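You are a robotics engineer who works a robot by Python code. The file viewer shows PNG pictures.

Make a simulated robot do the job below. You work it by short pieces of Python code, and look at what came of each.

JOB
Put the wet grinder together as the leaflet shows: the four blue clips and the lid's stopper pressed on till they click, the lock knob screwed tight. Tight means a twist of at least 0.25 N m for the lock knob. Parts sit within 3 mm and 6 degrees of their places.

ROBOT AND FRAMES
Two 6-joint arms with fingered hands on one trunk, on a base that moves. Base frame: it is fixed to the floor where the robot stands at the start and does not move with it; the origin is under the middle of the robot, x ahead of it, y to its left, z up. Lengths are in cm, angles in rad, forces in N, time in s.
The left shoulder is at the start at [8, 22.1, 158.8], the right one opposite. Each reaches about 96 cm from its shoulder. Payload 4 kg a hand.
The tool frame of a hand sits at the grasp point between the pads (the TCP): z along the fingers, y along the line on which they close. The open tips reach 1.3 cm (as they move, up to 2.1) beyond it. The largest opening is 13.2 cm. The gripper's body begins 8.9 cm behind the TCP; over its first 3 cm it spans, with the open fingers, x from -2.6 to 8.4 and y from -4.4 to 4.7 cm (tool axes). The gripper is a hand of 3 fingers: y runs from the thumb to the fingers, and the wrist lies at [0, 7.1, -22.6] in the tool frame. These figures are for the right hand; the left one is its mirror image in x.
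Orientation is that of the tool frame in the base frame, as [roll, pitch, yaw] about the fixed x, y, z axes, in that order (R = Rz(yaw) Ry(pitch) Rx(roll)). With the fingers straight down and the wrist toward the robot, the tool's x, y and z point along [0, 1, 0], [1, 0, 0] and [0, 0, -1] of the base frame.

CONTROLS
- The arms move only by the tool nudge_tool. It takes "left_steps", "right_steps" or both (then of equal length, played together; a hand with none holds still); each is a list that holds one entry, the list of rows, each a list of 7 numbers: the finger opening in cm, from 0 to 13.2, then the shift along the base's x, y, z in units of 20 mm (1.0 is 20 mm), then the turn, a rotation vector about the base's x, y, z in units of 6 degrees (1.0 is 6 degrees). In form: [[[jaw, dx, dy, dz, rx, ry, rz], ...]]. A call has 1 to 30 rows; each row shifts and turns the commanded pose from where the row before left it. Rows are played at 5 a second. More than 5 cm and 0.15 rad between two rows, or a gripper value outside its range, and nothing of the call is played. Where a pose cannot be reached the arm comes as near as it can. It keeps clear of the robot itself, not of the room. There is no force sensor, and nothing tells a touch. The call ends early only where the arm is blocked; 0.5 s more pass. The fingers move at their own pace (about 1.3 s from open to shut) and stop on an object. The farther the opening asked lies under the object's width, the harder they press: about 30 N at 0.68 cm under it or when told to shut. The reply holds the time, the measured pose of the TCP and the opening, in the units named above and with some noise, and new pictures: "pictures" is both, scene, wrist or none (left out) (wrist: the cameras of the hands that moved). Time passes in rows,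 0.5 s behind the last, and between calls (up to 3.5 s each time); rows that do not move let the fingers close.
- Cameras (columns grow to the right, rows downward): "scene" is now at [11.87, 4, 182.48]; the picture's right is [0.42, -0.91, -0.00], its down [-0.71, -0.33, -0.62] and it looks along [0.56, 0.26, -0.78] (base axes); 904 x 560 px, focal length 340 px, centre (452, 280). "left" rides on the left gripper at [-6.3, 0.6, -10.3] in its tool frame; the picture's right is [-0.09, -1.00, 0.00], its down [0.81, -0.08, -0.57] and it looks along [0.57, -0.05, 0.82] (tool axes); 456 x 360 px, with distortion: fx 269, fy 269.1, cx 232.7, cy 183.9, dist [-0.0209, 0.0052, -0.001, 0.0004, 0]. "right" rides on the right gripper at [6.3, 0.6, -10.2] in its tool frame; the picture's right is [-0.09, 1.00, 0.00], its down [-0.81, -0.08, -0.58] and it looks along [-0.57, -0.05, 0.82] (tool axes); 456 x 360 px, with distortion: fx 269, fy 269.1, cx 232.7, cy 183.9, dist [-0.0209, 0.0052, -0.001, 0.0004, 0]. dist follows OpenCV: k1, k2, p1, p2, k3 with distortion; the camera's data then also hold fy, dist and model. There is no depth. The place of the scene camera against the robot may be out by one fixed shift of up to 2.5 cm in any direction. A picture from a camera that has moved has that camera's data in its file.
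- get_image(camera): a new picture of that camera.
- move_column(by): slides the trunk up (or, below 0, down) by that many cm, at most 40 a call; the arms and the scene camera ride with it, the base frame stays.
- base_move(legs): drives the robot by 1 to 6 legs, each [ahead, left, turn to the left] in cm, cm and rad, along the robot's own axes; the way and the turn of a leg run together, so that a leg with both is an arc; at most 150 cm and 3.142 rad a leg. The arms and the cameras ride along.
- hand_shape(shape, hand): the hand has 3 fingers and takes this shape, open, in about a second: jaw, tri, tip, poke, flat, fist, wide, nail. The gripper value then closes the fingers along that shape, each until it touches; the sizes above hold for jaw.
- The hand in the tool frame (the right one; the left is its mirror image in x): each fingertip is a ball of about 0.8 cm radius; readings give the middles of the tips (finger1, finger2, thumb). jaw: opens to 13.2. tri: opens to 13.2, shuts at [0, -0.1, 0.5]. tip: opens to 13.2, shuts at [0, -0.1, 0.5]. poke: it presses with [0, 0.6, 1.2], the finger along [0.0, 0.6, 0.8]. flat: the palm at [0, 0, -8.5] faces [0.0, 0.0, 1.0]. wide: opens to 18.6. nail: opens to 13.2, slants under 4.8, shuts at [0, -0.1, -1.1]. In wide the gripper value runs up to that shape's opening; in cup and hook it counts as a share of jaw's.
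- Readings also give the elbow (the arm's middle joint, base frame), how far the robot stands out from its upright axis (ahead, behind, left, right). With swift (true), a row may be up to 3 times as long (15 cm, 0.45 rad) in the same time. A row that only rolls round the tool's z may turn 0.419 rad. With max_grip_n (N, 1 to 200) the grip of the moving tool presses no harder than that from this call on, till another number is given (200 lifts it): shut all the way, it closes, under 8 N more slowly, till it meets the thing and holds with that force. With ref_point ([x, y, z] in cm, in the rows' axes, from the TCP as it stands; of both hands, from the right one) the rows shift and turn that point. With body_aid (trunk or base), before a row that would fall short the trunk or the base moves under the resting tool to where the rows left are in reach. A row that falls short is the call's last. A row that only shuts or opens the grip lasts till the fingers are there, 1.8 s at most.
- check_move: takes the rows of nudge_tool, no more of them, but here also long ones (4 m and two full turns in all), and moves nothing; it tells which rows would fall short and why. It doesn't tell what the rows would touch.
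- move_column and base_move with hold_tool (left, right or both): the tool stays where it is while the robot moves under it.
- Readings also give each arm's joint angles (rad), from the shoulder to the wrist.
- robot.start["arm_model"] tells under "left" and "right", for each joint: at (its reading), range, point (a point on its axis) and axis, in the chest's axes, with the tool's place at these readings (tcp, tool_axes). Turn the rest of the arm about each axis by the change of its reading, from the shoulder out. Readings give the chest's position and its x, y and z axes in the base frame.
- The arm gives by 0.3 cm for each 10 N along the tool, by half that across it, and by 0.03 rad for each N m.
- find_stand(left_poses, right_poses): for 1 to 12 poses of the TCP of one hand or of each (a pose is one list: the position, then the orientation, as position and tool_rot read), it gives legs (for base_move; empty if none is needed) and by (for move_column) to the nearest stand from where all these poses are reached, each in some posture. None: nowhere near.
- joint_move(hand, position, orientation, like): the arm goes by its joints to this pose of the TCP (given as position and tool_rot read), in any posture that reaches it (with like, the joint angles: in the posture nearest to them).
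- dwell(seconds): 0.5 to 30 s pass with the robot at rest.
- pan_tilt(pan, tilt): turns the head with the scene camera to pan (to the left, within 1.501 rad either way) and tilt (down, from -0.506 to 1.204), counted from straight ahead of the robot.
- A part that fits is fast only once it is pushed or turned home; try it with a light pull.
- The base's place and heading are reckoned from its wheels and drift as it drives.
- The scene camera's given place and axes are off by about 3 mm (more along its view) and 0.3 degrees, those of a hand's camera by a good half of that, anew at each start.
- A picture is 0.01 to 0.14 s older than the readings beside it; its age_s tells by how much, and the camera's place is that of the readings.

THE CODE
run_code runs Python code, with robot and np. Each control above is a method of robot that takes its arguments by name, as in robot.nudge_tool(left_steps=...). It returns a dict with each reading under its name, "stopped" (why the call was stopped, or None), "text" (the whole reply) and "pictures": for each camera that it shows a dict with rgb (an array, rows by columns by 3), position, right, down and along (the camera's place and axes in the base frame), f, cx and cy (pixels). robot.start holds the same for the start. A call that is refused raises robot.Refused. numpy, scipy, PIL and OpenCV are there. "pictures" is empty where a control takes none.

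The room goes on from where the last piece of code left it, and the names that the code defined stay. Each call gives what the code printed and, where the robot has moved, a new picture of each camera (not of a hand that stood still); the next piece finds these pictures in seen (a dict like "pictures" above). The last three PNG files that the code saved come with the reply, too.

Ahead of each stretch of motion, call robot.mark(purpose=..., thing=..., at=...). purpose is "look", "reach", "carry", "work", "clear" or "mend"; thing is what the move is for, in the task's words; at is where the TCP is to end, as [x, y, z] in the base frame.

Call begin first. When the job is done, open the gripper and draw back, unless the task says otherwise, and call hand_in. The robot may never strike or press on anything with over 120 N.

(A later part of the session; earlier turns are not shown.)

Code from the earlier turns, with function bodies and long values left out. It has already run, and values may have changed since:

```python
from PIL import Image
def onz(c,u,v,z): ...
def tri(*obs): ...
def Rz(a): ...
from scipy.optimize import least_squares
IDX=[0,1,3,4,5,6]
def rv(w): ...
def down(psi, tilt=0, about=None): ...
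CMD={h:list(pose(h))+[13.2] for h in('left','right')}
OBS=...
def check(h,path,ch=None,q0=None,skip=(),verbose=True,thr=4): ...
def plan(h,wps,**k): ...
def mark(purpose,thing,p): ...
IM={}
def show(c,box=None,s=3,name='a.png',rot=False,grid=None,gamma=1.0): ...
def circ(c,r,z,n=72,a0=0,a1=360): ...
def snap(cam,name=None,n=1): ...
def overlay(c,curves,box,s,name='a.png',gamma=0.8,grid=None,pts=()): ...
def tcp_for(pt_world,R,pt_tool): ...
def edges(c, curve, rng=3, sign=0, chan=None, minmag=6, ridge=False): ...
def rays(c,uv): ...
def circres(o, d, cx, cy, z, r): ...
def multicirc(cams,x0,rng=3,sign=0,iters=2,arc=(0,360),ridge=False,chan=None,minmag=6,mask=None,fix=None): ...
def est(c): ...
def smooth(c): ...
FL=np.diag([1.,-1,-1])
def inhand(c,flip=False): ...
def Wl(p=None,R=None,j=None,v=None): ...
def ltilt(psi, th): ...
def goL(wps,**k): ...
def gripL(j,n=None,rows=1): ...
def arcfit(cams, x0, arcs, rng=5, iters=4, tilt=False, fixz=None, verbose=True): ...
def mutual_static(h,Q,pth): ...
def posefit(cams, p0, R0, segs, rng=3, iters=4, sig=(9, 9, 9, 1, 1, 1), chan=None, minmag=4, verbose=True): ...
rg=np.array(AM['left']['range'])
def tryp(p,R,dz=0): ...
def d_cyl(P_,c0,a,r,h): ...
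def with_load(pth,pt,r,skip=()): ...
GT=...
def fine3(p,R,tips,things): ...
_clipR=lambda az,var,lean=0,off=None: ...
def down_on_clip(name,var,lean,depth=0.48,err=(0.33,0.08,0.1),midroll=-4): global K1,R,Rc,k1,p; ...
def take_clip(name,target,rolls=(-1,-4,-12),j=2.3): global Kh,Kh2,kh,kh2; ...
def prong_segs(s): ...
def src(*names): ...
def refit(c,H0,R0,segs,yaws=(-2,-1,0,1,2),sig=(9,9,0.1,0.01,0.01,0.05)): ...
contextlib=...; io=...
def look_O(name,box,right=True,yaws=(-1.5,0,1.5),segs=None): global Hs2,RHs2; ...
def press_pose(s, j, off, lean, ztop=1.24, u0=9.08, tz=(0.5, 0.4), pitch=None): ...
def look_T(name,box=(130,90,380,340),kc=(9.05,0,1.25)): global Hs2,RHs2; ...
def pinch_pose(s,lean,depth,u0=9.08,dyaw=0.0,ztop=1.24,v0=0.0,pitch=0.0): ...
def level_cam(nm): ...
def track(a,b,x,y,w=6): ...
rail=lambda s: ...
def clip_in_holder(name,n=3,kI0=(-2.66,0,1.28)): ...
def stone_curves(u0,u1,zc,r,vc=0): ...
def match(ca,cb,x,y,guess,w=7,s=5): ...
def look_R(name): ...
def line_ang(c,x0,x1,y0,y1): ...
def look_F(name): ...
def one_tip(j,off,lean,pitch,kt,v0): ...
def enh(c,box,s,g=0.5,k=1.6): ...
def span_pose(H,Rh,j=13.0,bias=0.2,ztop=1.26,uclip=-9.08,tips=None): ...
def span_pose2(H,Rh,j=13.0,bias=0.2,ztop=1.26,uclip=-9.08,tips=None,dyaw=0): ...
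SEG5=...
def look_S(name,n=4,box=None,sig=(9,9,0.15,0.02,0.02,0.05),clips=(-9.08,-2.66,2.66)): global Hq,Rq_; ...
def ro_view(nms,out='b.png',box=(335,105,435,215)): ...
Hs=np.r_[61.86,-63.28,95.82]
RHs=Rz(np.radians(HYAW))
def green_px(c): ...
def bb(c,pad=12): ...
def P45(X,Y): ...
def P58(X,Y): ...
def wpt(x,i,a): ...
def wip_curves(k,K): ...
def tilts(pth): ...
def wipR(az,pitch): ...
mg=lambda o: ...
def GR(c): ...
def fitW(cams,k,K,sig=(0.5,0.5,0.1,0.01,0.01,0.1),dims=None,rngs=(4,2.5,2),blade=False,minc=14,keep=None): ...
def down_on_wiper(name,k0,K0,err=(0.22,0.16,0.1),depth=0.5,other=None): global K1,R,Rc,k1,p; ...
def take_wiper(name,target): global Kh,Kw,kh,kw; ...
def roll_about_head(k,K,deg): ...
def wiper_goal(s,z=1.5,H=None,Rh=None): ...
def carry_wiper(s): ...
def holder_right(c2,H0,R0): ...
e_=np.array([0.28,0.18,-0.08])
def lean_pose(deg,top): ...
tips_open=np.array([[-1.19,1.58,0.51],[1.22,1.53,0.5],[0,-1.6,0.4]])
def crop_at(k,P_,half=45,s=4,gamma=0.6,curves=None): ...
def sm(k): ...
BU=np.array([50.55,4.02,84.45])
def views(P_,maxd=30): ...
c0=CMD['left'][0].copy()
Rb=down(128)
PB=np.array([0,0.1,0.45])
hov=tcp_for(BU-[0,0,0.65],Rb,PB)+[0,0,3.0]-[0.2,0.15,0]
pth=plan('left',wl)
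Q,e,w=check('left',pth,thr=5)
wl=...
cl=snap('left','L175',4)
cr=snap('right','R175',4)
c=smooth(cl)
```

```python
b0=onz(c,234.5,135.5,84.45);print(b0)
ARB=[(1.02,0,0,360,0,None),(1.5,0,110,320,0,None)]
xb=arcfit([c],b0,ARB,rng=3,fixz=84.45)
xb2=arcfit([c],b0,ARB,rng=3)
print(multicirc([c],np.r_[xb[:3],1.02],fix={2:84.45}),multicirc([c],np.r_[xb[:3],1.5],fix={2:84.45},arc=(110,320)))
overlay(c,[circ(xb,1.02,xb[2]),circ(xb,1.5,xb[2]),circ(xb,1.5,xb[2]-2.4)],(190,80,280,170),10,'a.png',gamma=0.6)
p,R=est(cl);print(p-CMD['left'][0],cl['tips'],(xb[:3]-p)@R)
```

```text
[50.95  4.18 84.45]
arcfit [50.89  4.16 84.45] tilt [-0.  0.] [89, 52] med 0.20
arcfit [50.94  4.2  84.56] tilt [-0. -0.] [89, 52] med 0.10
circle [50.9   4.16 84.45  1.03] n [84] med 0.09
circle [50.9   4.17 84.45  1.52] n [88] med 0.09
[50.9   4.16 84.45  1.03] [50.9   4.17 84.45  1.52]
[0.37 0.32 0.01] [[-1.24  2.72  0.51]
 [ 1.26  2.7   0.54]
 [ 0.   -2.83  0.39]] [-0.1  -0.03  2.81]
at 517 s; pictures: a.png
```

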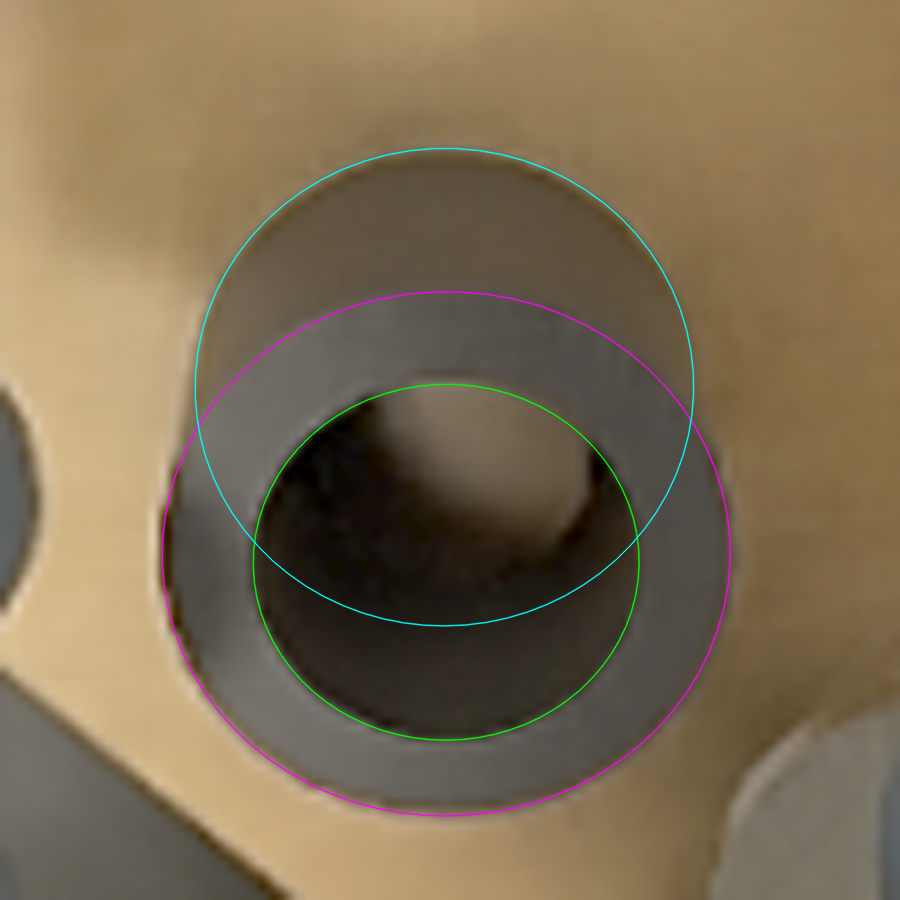

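```python
BU=np.array([50.92,4.18,84.5])
d=(BU-p)@R-np.array([0,0.1,-0.2]);c0=CMD['left'][0].copy();tgt=c0+R@d+[0,0,0.08]
goL([Wl(tgt+[0,0,1.5],None,None,1.2),Wl(tgt,None,None,0.8)],minclr=0.5)
cl=snap('left','L176',3);c=smooth(cl);p,R=est(cl)
xb=arcfit([c],BU,[(1.025,0,0,360,0,None),(1.51,0,110,320,0,None)],rng=4);print((xb[:3]-p)@R)
overlay(c,[circ(xb,1.02,xb[2]),circ(xb,1.5,xb[2]),circ(xb,1.5,xb[2]-2.4)],(140,80,400,290),4,'a.png',gamma=0.6,grid=20);
```

```text
left rows 6 ikerr 0.00@2 margins [0.6  1.   0.81 2.17 0.41 1.42] maxdq 0.03 qend [ 1.26 -0.14  1.67  0.7  -1.54  1.54] {'clips': (3.1, 'tip', 5), 'wipers': (1.0, 'tip', 4), 'counter': (2.2, 'tip', 5)}
left at [50.68  3.86 84.37] err [ 0.08  0.08 -0.  ] rot [ 0.11 -0.2  -0.46] jaw 3.79 t 518.8
arcfit [50.79  4.06 84.58] tilt [ 0. -0.] [90, 46] med 0.09
[-0.13  0.03 -0.24]
at 519 s; pictures: scene, left, a.png
```

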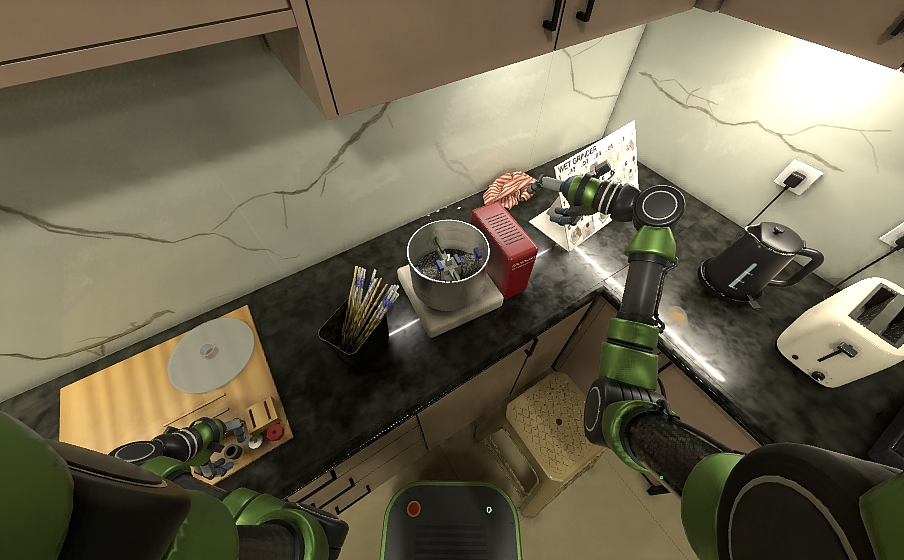

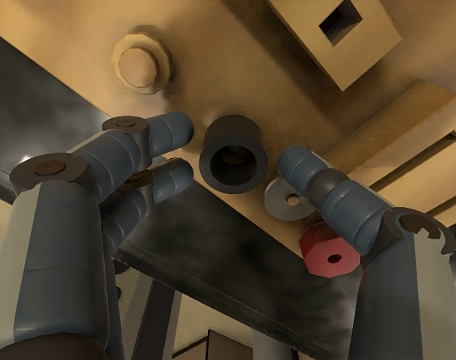

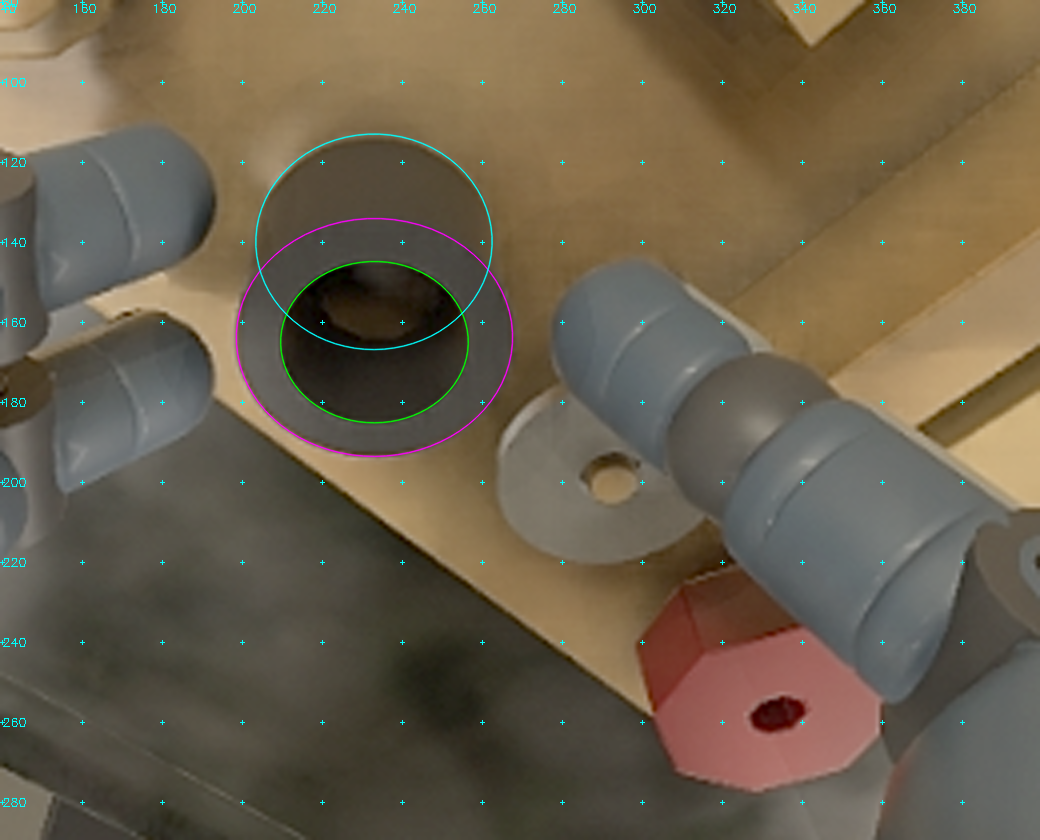

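```python
gripL(1.8,12)
mark('carry','black bush',Hs+[0,0,2.6])
c0=CMD['left'][0].copy()
goL([Wl(c0+[0,0,1.2],None,None,0.8),Wl(c0+[0,0,3.2],None,None,1.5)],minclr=0.5)
cl=snap('left','L177',4);ci=inhand(cl,True);print(cl['tips'])
ARB=[(1.025,0,0,360,0,None),(1.51,0,0,360,0,None),(1.51,-2.35,130,230,0,None)]
print(FL)
xh=arcfit([ci],FL@np.array([0,0.1,-0.24]),ARB[:1],rng=4);print(FL@xh[:3])
overlay(ci,[circ(xh,1.025,xh[2]),circ(xh,1.51,xh[2]),circ(xh,1.51,xh[2]-2.35,a0=0,a1=90),circ(xh,1.51,xh[2]-2.35,a0=90,a1=180),circ(xh,1.51,xh[2]-2.35,a0=180,a1=270)],(180,100,290,210),9,'a.png',gamma=0.6,grid=20);
```

```text
grip 2.3 [[-1.18, 1.96, 0.56], [1.19, 1.9, 0.5], [0.0, -1.96, 0.33]] None t 520.1
left rows 6 ikerr 0.00@4 margins [0.61 1.   0.8  2.16 0.4  1.4 ] maxdq 0.03 qend [ 1.26 -0.15  1.77  0.7  -1.61  1.6 ] {'counter': (2.3, 'tip', 0), 'clips': (3.2, 'tip', 0), 'wipers': (1.9, 'tip', 0)}
left at [50.86  3.94 87.55] err [ 0.25  0.17 -0.02] rot [-0.19 -0.   -0.4 ] jaw 2.25 t 521.6
[[-1.18  1.96  0.56]
 [ 1.19  1.9   0.5 ]
 [ 0.   -1.96  0.33]]
[[ 1.  0.  0.]
 [ 0. -1.  0.]
 [ 0.  0. -1.]]
arcfit [-0.15 -0.18  0.37] tilt [ 0. -0.] [82] med 0.13
[-0.15  0.18 -0.37]
at 522 s; pictures: scene, left, a.png
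```

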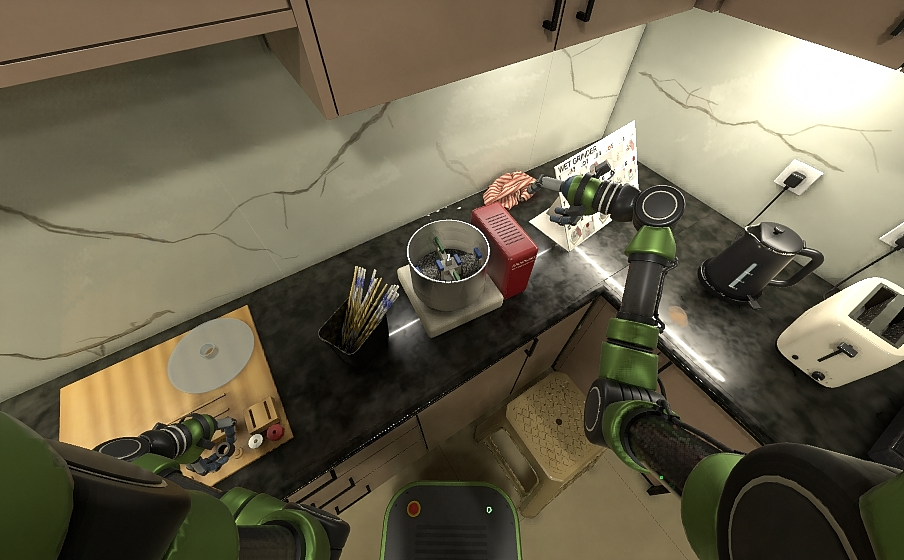

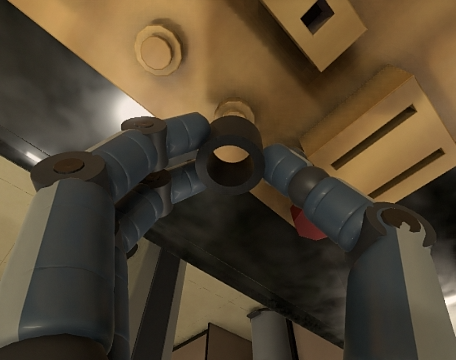

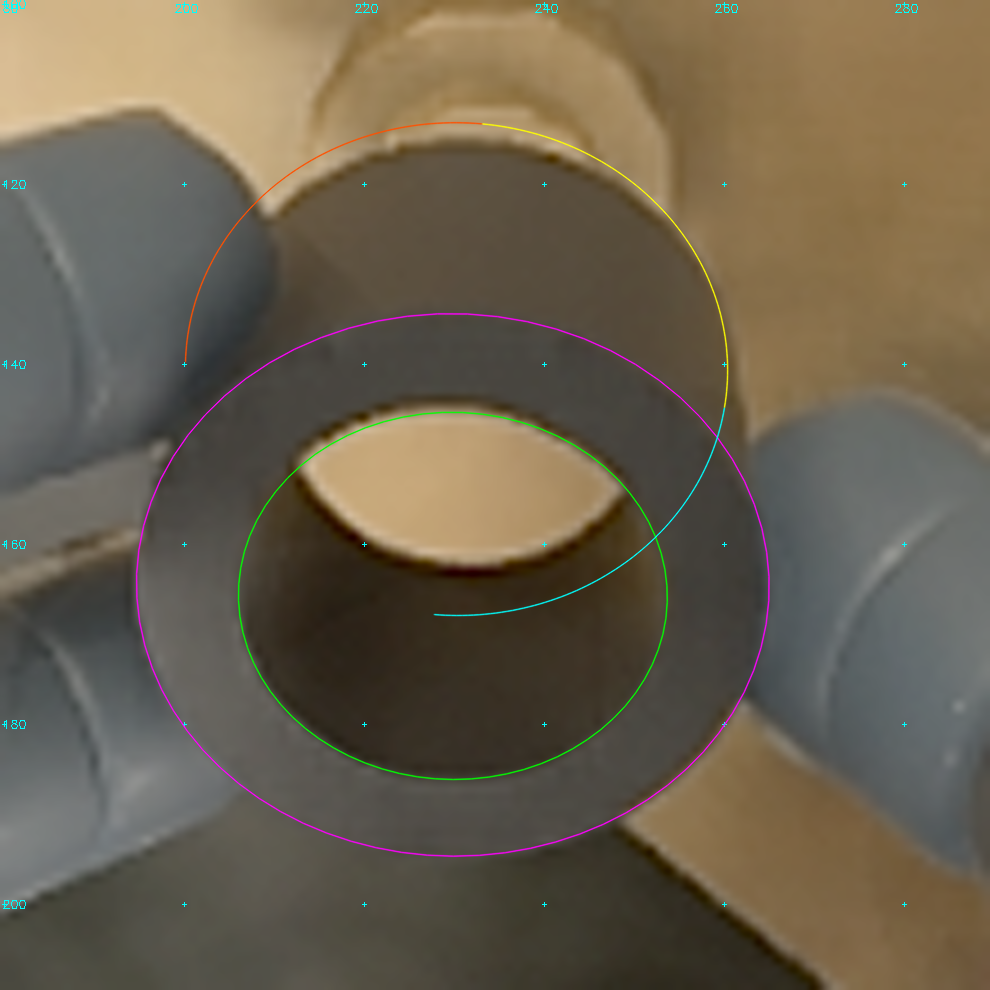

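```python
for k in('L175','L176'):
    c_=smooth(IM[k]);x_=None
    with contextlib.redirect_stdout(io.StringIO()): x_=arcfit([c_],BU,[(1.025,0,0,360,0,None),(1.51,0,130,310,0,None)],rng=4)
    uv=edges(c_,circ(x_,1.51,x_[2]-2.35,30,-10,80),3,0,None,4);o,d=rays(c_,uv)
    s=least_squares(lambda h:circres(o,d,x_[0],x_[1],x_[2]-h[0],1.51),[2.3]);print(k,x_[:3],s.x,np.abs(s.fun).mean())
HB=2.33
ARH=[(1.025,0,0,360,0,None),(1.51,0,-40,70,0,None),(1.51,-HB,130,225,0,None),(1.025,-HB,-50,50,0,None)]
xh=arcfit([ci],xh[:3],ARH,rng=4,tilt=True)
Rt=rv([xh[3],xh[4],0])
overlay(ci,[circ((0,0),a[0],a[1],40,a[2],a[3])@Rt.T+xh[:3] for a in ARH],(180,100,290,210),9,'a.png',gamma=0.6,grid=20);
```

```text
L175 [50.91  4.17 84.48] [2.26] 0.06587673732725197
L176 [50.79  4.06 84.58] [2.24] 0.06833075440546574
arcfit [-0.1  -0.18  0.27] tilt [ 1.8  -2.11] [83, 15, 23, 25] med 0.11
at 522 s; pictures: a.png
```

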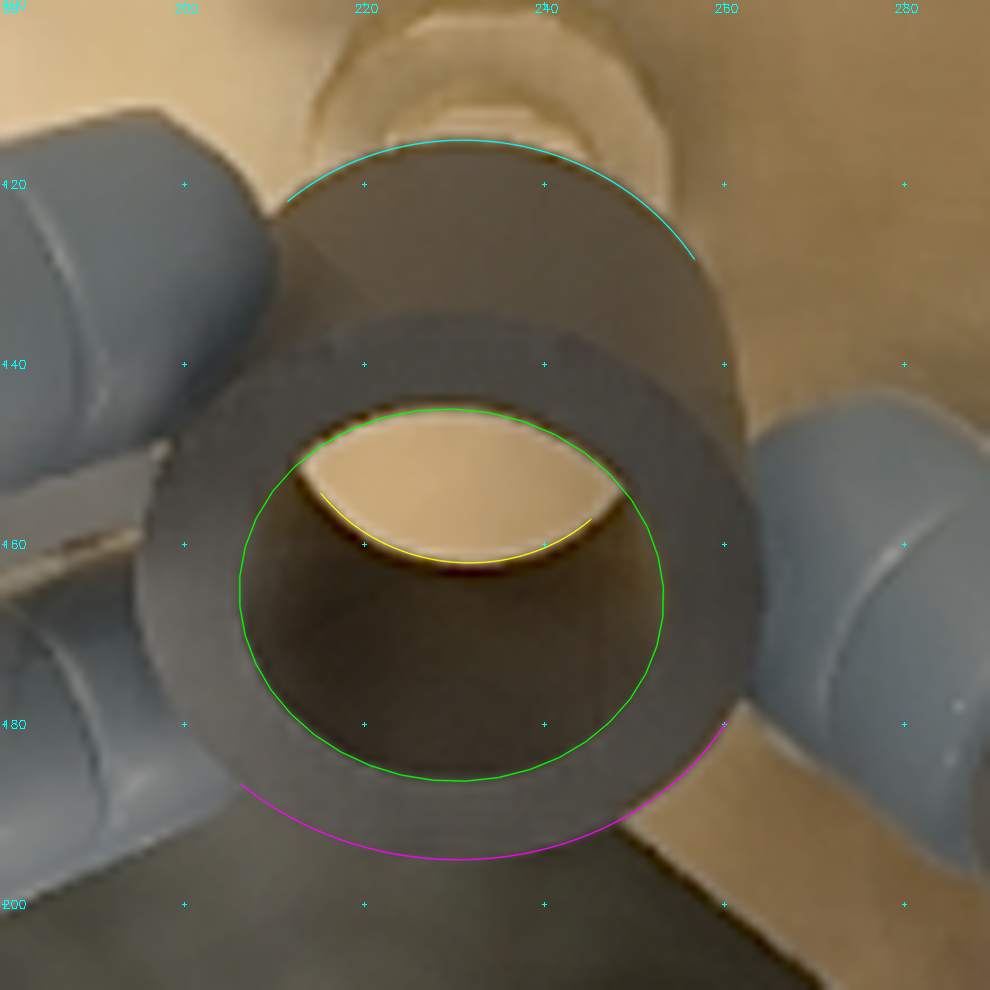

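```python
HB=2.25
ARH=[(1.025,0,0,360,0,None),(1.51,0,-40,70,0,None),(1.51,-HB,130,225,0,None),(1.025,-HB,-50,50,0,None)]
xh=arcfit([ci],xh[:3],ARH,rng=3,tilt=True)
kb=FL@xh[:3];Kb=FL@rv([xh[3],xh[4],0])   # top centre and axes of the bush in the tool frame
def level_for(psi,Kin):
    R_=down(psi);a=R_@Kin[:,2];w=np.cross(a,[0,0,1.]);return rv(w/np.linalg.norm(w)*np.arcsin(np.linalg.norm(w)))@R_
Rg=level_for(82,Kb);SH=np.array([61.82,-63.32])
hov=tcp_for(np.r_[SH,99.95+0.8+HB],Rg,kb)-[0.25,0.18,0]
c0=CMD['left'][0].copy()
wl=[Wl(c0+[1,-3,7],ltilt(125,-6)),Wl((58.5,-21,108.5),wipR(22,16)),Wl((60.5,-46,108.5),wipR(0,9)),Wl(hov+[-0.2,2.5,3.5],Rg),Wl(hov,Rg,None,1.5)]
pth=plan('left',wl);Q,e,w=check('left',pth,thr=5);print(mutual_static('left',Q,pth),tilts(pth));with_load(pth,kb+Kb@[0,0,-1.2],1.9,skip=())
```

```text
arcfit [-0.12 -0.18  0.31] tilt [ 1.77 -1.34] [83, 15, 23, 25] med 0.10
left rows 26 ikerr 0.00@3 margins [0.61 0.9  0.26 2.16 0.38 0.68] maxdq 0.16 qend [-0.25  0.72  0.99  0.5  -1.27  2.23] {'clips': (4.1, 'tip', 0), 'wipers': (3.6, 'tip', 0), 'cup': (4.1, 'tip', 10), 'gdrum': (3.4, 'tip', 19), 'shaft': (1.5, 'tip', 25)}
(np.float64(13.6), 'palm', 'tip', 25) [ 1.  7. 11. 15. 14. 11.  6.  2.  2.]
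load {'counter': 4.6, 'cup': 2.8, 'shaft': -0.1, 'gdrum': 2.4, 'clips': 3.4, 'wipers': 3.5}
at 522 s; pictures: none, as the robot has not moved
```

```python
goL(wl,minclr=1.2)
cl=snap('left','L178',4);cr=snap('right','R178',4);c=smooth(cl);c2=smooth(cr);p,R=est(cl)
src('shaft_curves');print(SEG5)
Image.fromarray(np.hstack([show(cl,(150,0,330,225),4,None,gamma=0.7,grid=20),show(cr,(170,140,250,240),9,None,gamma=0.7,grid=10)])).save('a.png')
```

```text
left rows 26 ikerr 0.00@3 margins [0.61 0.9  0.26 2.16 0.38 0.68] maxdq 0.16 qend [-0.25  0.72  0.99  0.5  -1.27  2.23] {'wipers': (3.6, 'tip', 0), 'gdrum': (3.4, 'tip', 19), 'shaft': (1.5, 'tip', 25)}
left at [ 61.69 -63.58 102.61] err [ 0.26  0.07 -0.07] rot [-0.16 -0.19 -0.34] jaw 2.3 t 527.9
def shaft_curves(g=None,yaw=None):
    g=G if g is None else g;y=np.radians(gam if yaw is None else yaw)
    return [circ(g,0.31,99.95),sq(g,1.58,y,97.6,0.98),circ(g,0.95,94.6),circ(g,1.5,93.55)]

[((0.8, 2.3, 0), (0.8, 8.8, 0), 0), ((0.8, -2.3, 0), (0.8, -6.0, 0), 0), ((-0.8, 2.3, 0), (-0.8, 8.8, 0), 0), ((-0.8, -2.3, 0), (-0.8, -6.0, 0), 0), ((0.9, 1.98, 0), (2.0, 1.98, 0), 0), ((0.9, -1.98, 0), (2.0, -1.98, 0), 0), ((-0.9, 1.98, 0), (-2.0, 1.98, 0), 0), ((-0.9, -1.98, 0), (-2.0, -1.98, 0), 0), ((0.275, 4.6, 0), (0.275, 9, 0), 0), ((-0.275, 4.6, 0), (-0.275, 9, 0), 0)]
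at 528 s; pictures: scene, left, a.png
```

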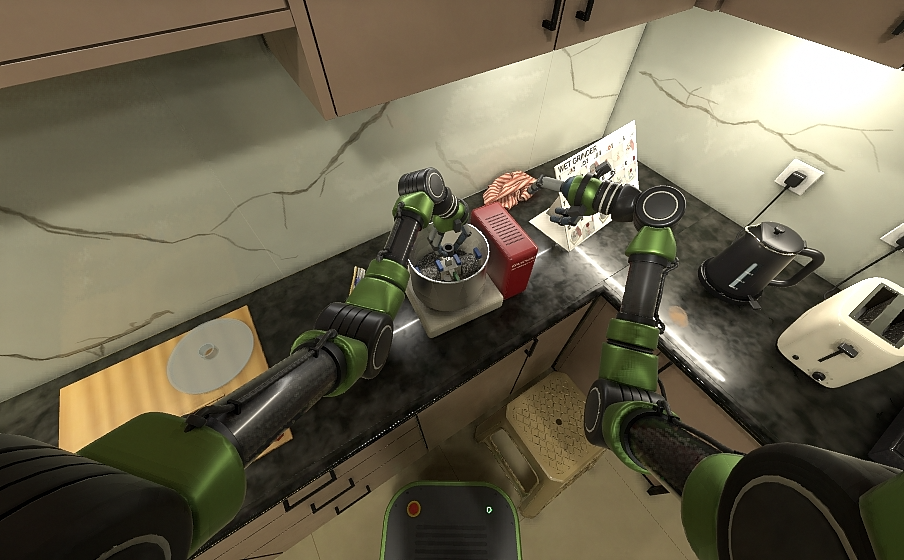

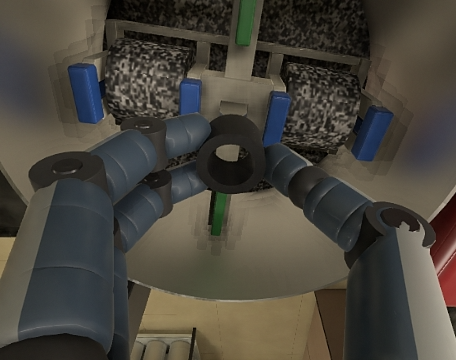

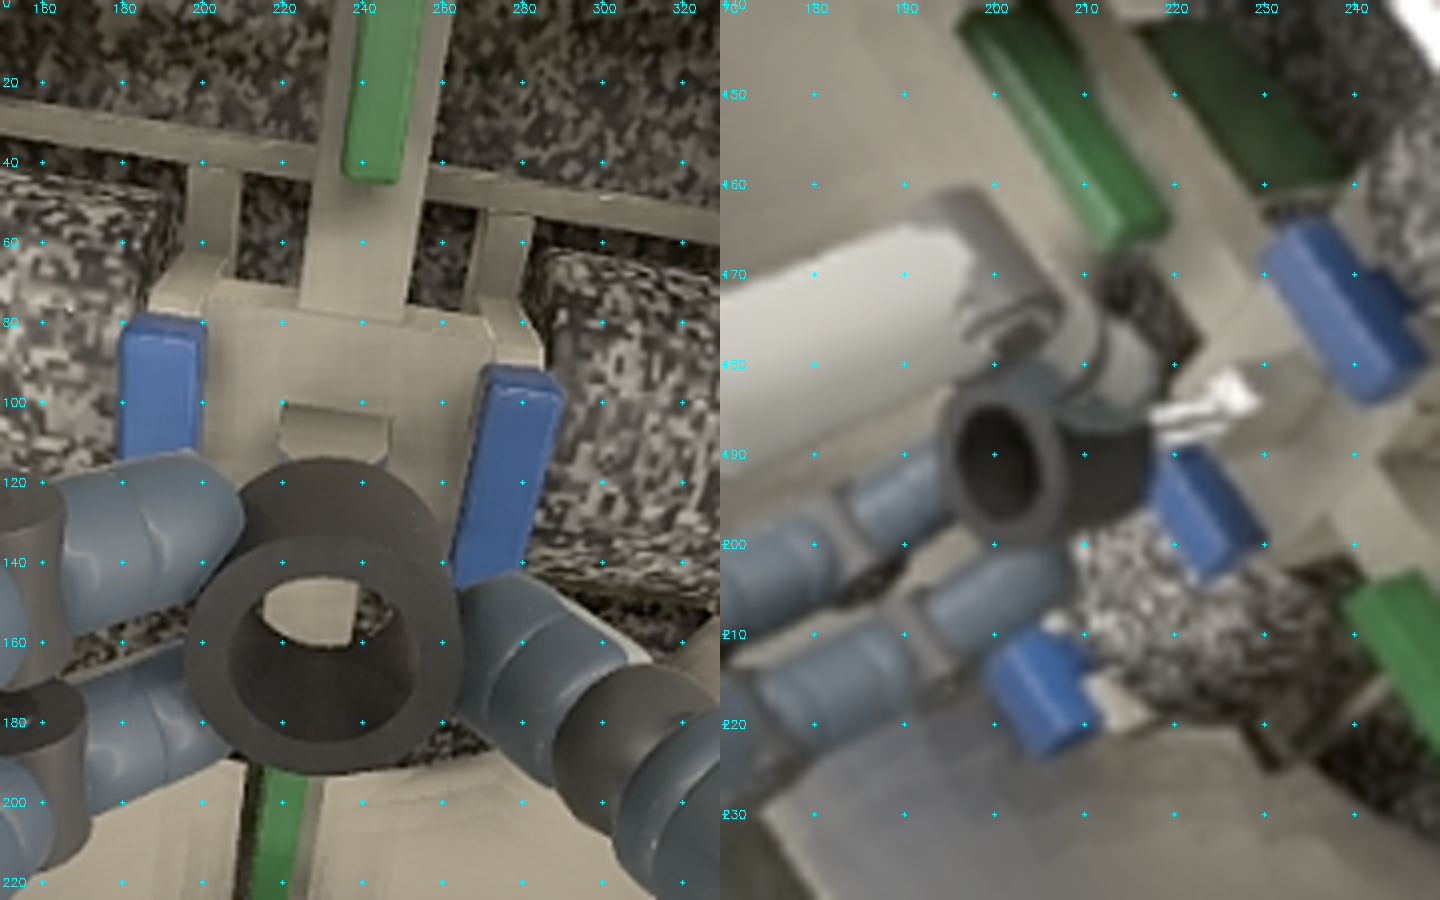

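```python
SEGH=[((0.8,-2.3,0),(0.8,-6.0,0),0),((-0.8,-2.3,0),(-0.8,-6.0,0),0),((0.9,-1.98,0),(2.0,-1.98,0),0),((-0.9,-1.98,0),(-2.0,-1.98,0),0)]
SEGS=[((-0.7,-0.49,0),(0.7,-0.49,0),0),((0.79,-0.49,0.05),(0.79,-0.49,1.6),0),((-0.79,-0.49,0.05),(-0.79,-0.49,1.6),0)]
def look_hub(c,sh=True):
    H_,R_=posefit([c],Hs,RHs,SEGH,rng=4,sig=(9,9,0.02,0.003,0.003,0.05))
    S_,RS_=posefit([c],H_,Rz(np.radians(82)),SEGS,rng=2,sig=(9,9,0.01,0.003,0.003,0.05)) if sh else (H_,R_)
    return H_,R_,S_,RS_
H_,R_,S_,RS_=look_hub(c)
ci=inhand(cl,True);xh=arcfit([ci],xh[:3],ARH[:3],rng=3,tilt=True)
bt,bb_=p+R@kb,p+R@(kb+Kb@[0,0,-HB]);print('bush top',bt-S_,'bottom',bb_-S_,'vs hub',bb_-H_)
cur=[np.array([a,b])@R_.T+H_ for a,b,s in SEGH]+[np.array([a,b])@RS_.T+S_ for a,b,s in SEGS]
# right camera
Hr,Rr,hr=holder_right(c2,Hs,RHs)
xr=arcfit([c2],bt,[(1.025,0,0,360,0,None)],rng=3,fixz=bt[2]);print('right cam: bush top - hub',xr[:3]-Hr,(xr[:3]-Hr)@Rr)
Image.fromarray(np.hstack([overlay(c,cur,(190,45,280,157),8,None,gamma=0.7),overlay(c2,[circ(xr,1.025,xr[2]),circ(xr,1.51,xr[2]),circ(xr,1.51,xr[2]-HB),np.array([Hr,Hr+[0,0,7]])],(185,165,249,229),14,None,gamma=0.7)])).save('a.png')
```

```text
posefit [ 61.85 -63.29  95.82] turn [ 0.    0.01 -0.23] n 58 med 0.11
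posefit [ 61.98 -63.3   95.82] turn [ 0.   -0.   -0.73] n 14 med 0.33
arcfit [-0.17 -0.16  0.31] tilt [ 1.03 -0.76] [85, 24, 23] med 0.12
bush top [-0.23 -0.05  7.1 ] bottom [-0.22 -0.06  4.85] vs hub [-0.1  -0.07  4.85]
right holder [ 61.82 -63.12  95.82] 79.18388104125306 [[0.02, -0.18, 0.0], [-0.02, -0.07, -0.0]]
arcfit [ 61.9  -63.05 102.91] tilt [-0.  0.] [77] med 0.26
right cam: bush top - hub [-0.04  0.09  7.1 ] [0.08 0.06 7.1 ]
at 528 s; pictures: a.png
```

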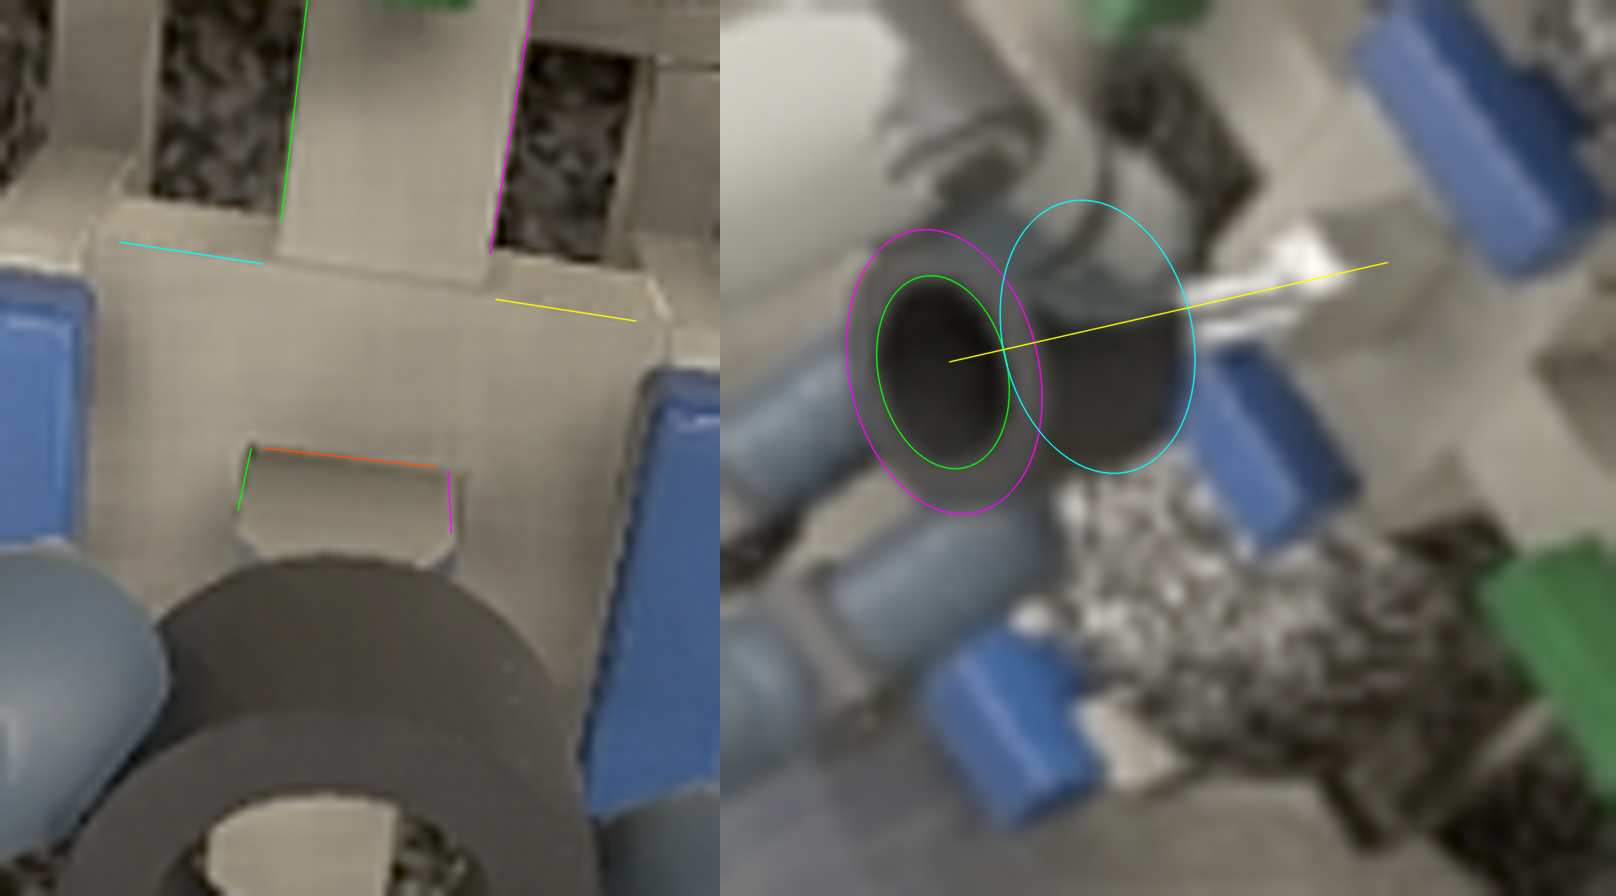

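```python
c0=CMD['left'][0].copy()+[0.09,0.0,0]
goL([Wl(c0-[0,0,2.0],None,None,1.5),Wl(c0-[0,0,3.5],None,None,0.7)],skip=('shaft',),minclr=0.5)
cl=snap('left','L179',3);cr=snap('right','R179',3);c=smooth(cl);p,R=est(cl)
ci=inhand(cl,True);xh2=arcfit([ci],xh[:3],ARH[:3],rng=3,tilt=True);print('err',p-CMD['left'][0],'bottom',p+R@(kb+Kb@[0,0,-HB])-H_)
print(fine3(p,R,cl['tips'],GT))
Image.fromarray(np.hstack([show(cl,(150,20,330,245),4,None,gamma=0.7,grid=20),show(cr,(180,140,260,240),9,None,gamma=0.7,grid=10)])).save('a.png')
```

```text
left rows 7 ikerr 0.00@5 margins [1.62 1.45 0.86 2.34 0.74 0.78] maxdq 0.03 qend [-0.25  0.72  0.9   0.52 -1.18  2.18] {}
left at [ 61.69 -63.41  99.18] err [ 0.17  0.24 -0.  ] rot [-0.16 -0.19 -0.34] jaw 2.29 t 529.5
arcfit [-0.15 -0.15  0.28] tilt [ 1.1  -0.79] [80, 19, 23] med 0.12
err [0.13 0.27 0.02] bottom [-0.06  0.06  1.45]
{'drum': (4.59, 'th', 15), 'shaft': (0.63, 'f-', 0), 'hub': (2.05, 'th', 0), 'rails': (6.49, 'f+', 0), 'forks': (2.11, 'th', 0), 'stones': (2.58, 'th', 0), 'clipLi': (0.98, 'f-', 0), 'clipRi': (0.84, 'th', 0), 'clipLo': (5.27, 'f-', 6), 'clipRo': (5.18, 'th', 6), 'wipF': (2.85, 'f-', 0), 'wipN': (2.45, 'f+', 0)}
at 530 s; pictures: scene, left, a.png
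```

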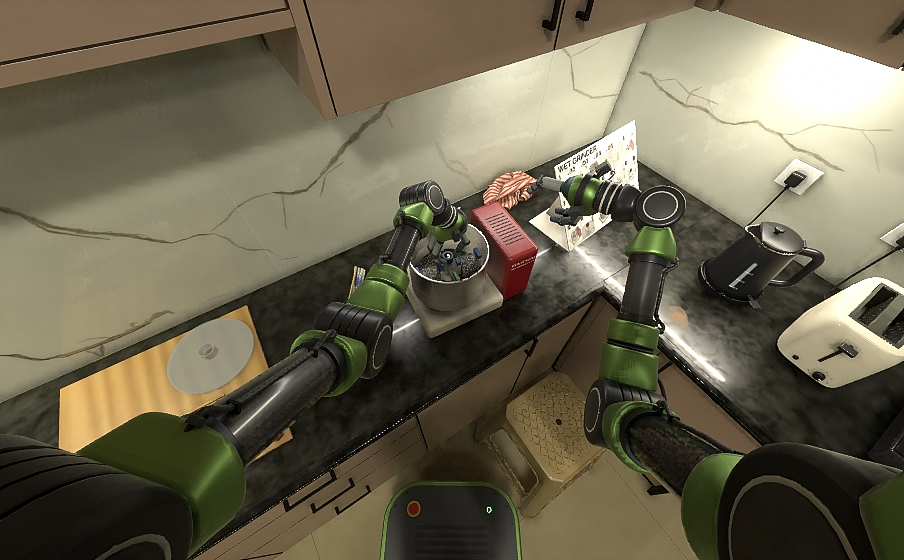

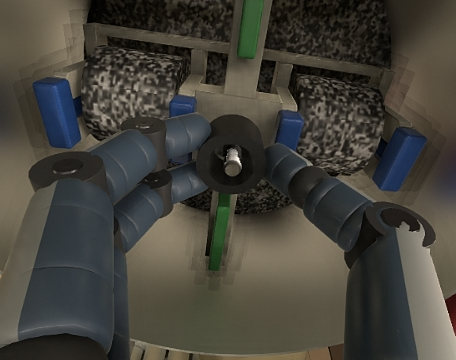

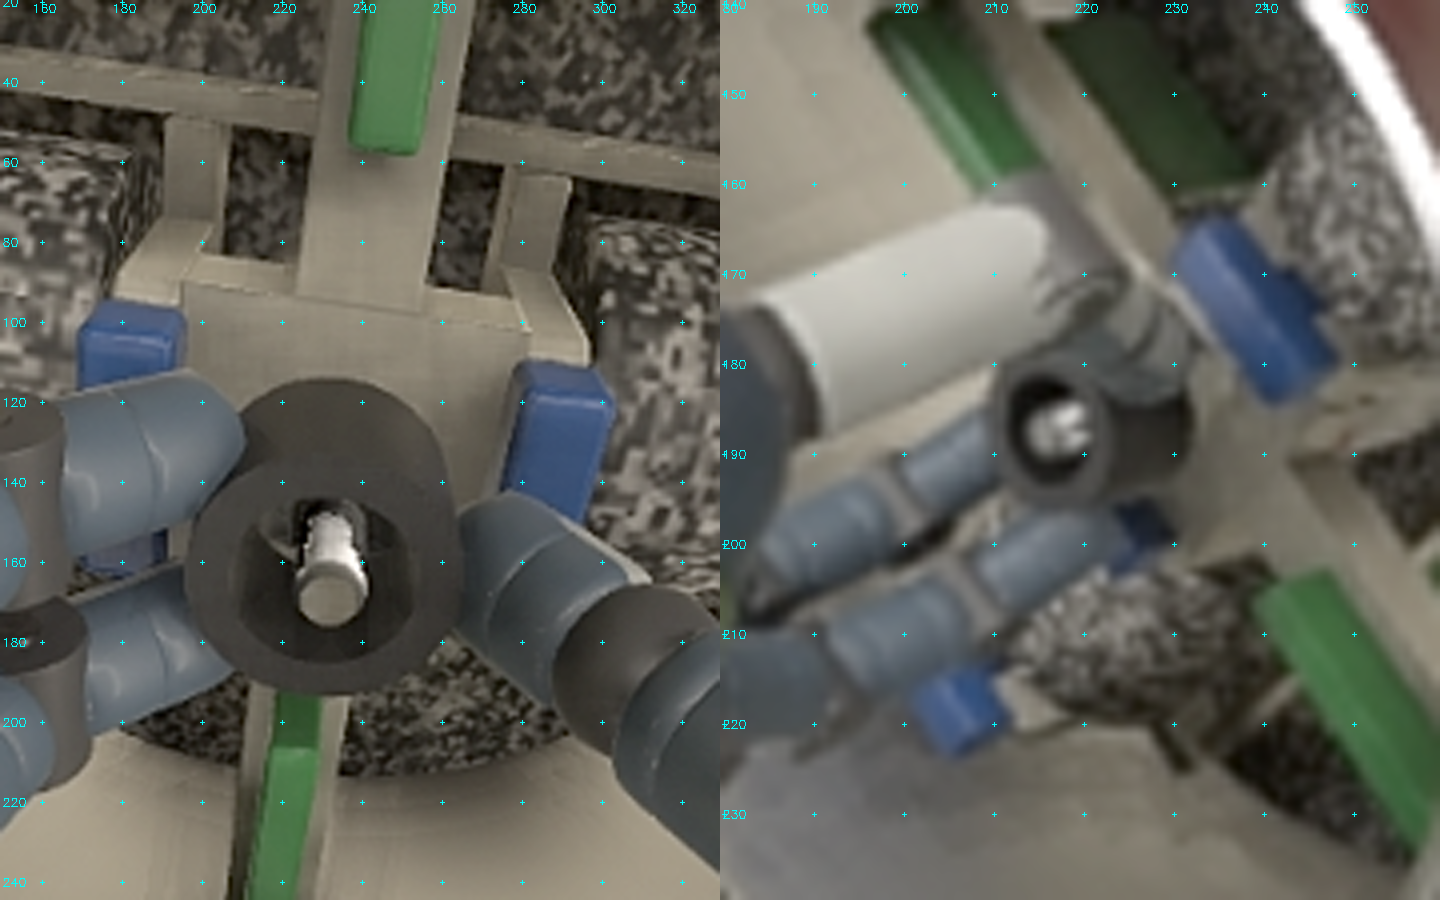

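```python
xs=arcfit([c],np.r_[61.85,-63.3,99.95],[(0.31,0,0,360,0,None)],rng=3,fixz=99.95)
c0=CMD['left'][0].copy()+[0.03,-0.06,0]
goL([Wl(c0-[0,0,0.7],None,None,0.7)],skip=('shaft',),minclr=0.5)
mark('clear','black bush',c0)
gripL(3.5,12)
cl=snap('left','L180',4);cr=snap('right','R180',3);c=smooth(cl);p,R=est(cl)
xs=arcfit([c],np.r_[61.85,-63.3,99.95],[(0.31,0,0,360,0,None)],rng=3,fixz=99.95)
xq=arcfit([c],np.r_[xs[:2],95.82+HB],[(1.025,0,0,360,0,None),(1.51,0,0,360,0,None),(1.51,-HB,-50,30,0,None)],rng=3)
Image.fromarray(np.hstack([overlay(c,[circ(xq,1.025,xq[2]),circ(xq,1.51,xq[2]),circ(xq,1.51,xq[2]-HB),circ(xs,0.31,xs[2])],(190,100,280,212),8,None,gamma=0.7,grid=20),show(cr,(180,140,260,240),9,None,gamma=0.7,grid=10)[:896]])).save('a.png')
```

```text
arcfit [ 61.89 -63.35  99.95] tilt [ 0. -0.] [68] med 0.22
left rows 2 ikerr 0.00@0 margins [1.62 1.44 0.83 2.34 0.84 0.83] maxdq 0.02 qend [-0.25  0.72  0.87  0.53 -1.16  2.16] {}
left at [ 61.71 -63.45  98.56] err [0.16 0.26 0.08] rot [-0.26 -0.12 -0.23] jaw 2.29 t 530.4
grip 3.65 [[-1.29, 2.66, 0.49], [1.19, 2.53, 0.46], [-0.09, -2.67, 0.37]] None t 531.6
arcfit [ 61.91 -63.36  99.95] tilt [-0.  0.] [55] med 0.57
arcfit [ 61.84 -63.34  97.97] tilt [ 0. -0.] [56, 71, 20] med 0.20
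at 532 s; pictures: scene, left, a.png
```

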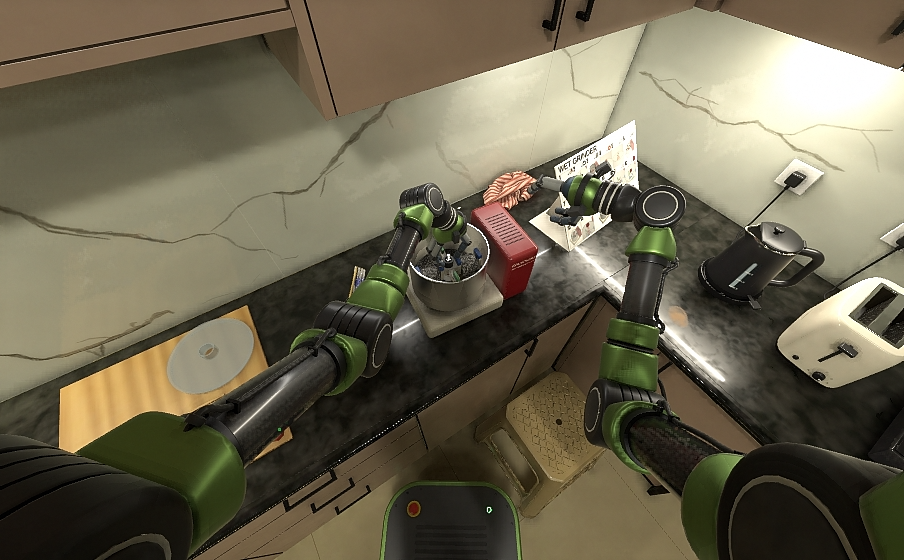

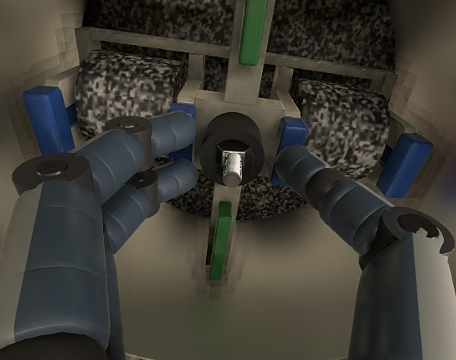

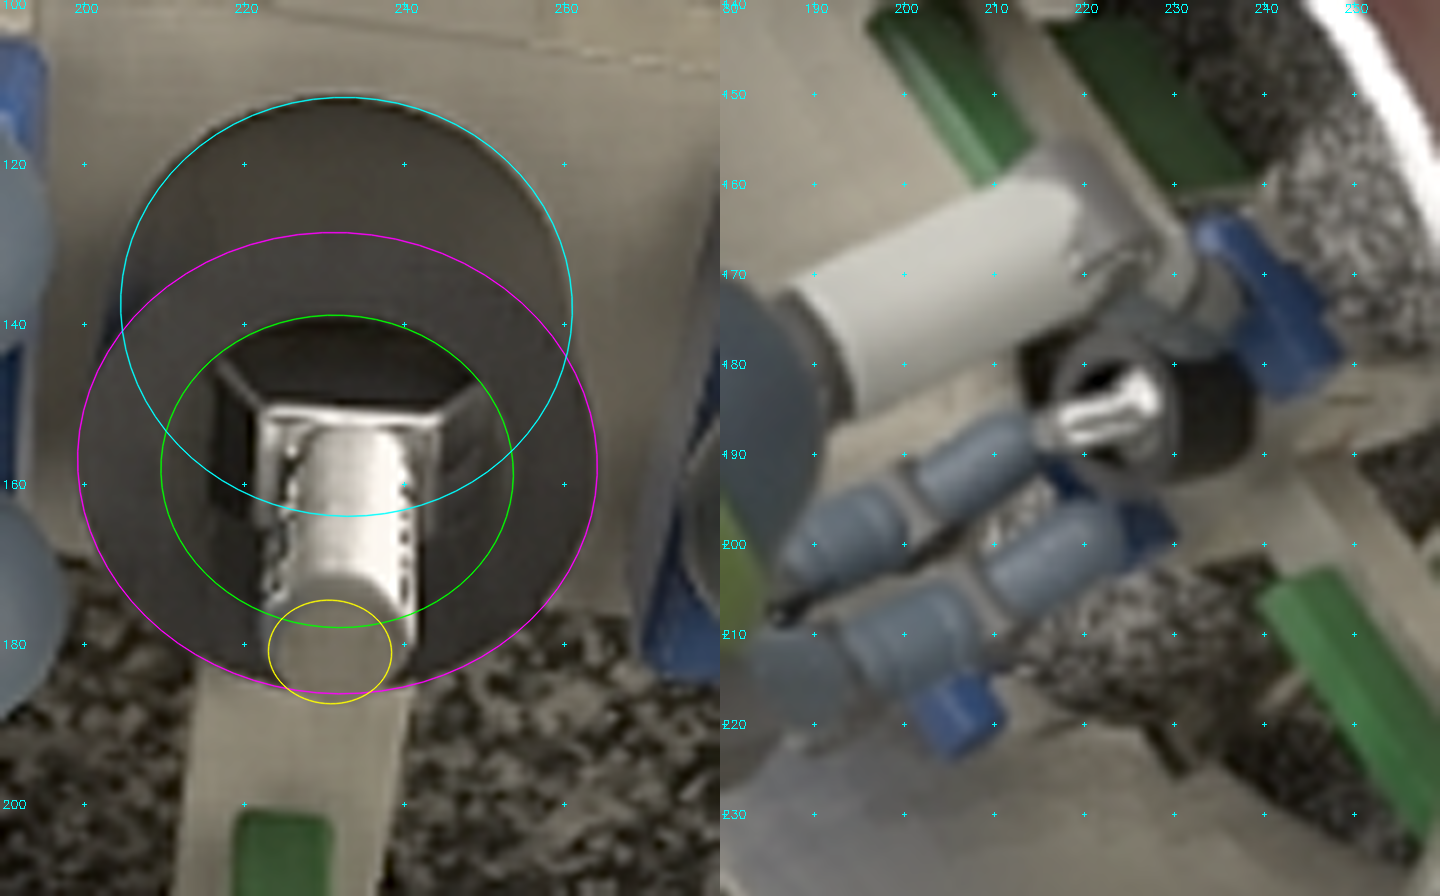

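```python
GT['bush']=lambda P_:d_cyl(P_,np.array([61.85,-63.33,96.95]),np.array([0,0,1.]),1.51,1.13) if False else np.maximum(np.linalg.norm(P_[:,:2]-[61.85,-63.33],axis=1)-1.51,P_[:,2]-98.07)
show(IM['L176'],(250,160,380,290),8,'a.png',gamma=0.7,grid=10)
Image.fromarray(np.hstack([show(IM['L177'],(240,60,456,260),4,None,gamma=0.7,grid=20)[:800],show(IM['L162'],(170,150,310,250),8,None,gamma=0.9,grid=10)[:800,:1120]])).save('b.png')
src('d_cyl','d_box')
```

```text
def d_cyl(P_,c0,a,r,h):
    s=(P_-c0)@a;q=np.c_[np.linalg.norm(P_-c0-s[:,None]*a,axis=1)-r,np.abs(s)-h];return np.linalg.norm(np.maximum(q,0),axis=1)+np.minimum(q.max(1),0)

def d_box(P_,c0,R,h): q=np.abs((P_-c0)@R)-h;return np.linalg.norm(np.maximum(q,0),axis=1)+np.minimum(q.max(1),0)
at 532 s; pictures: a.png, b.png
```

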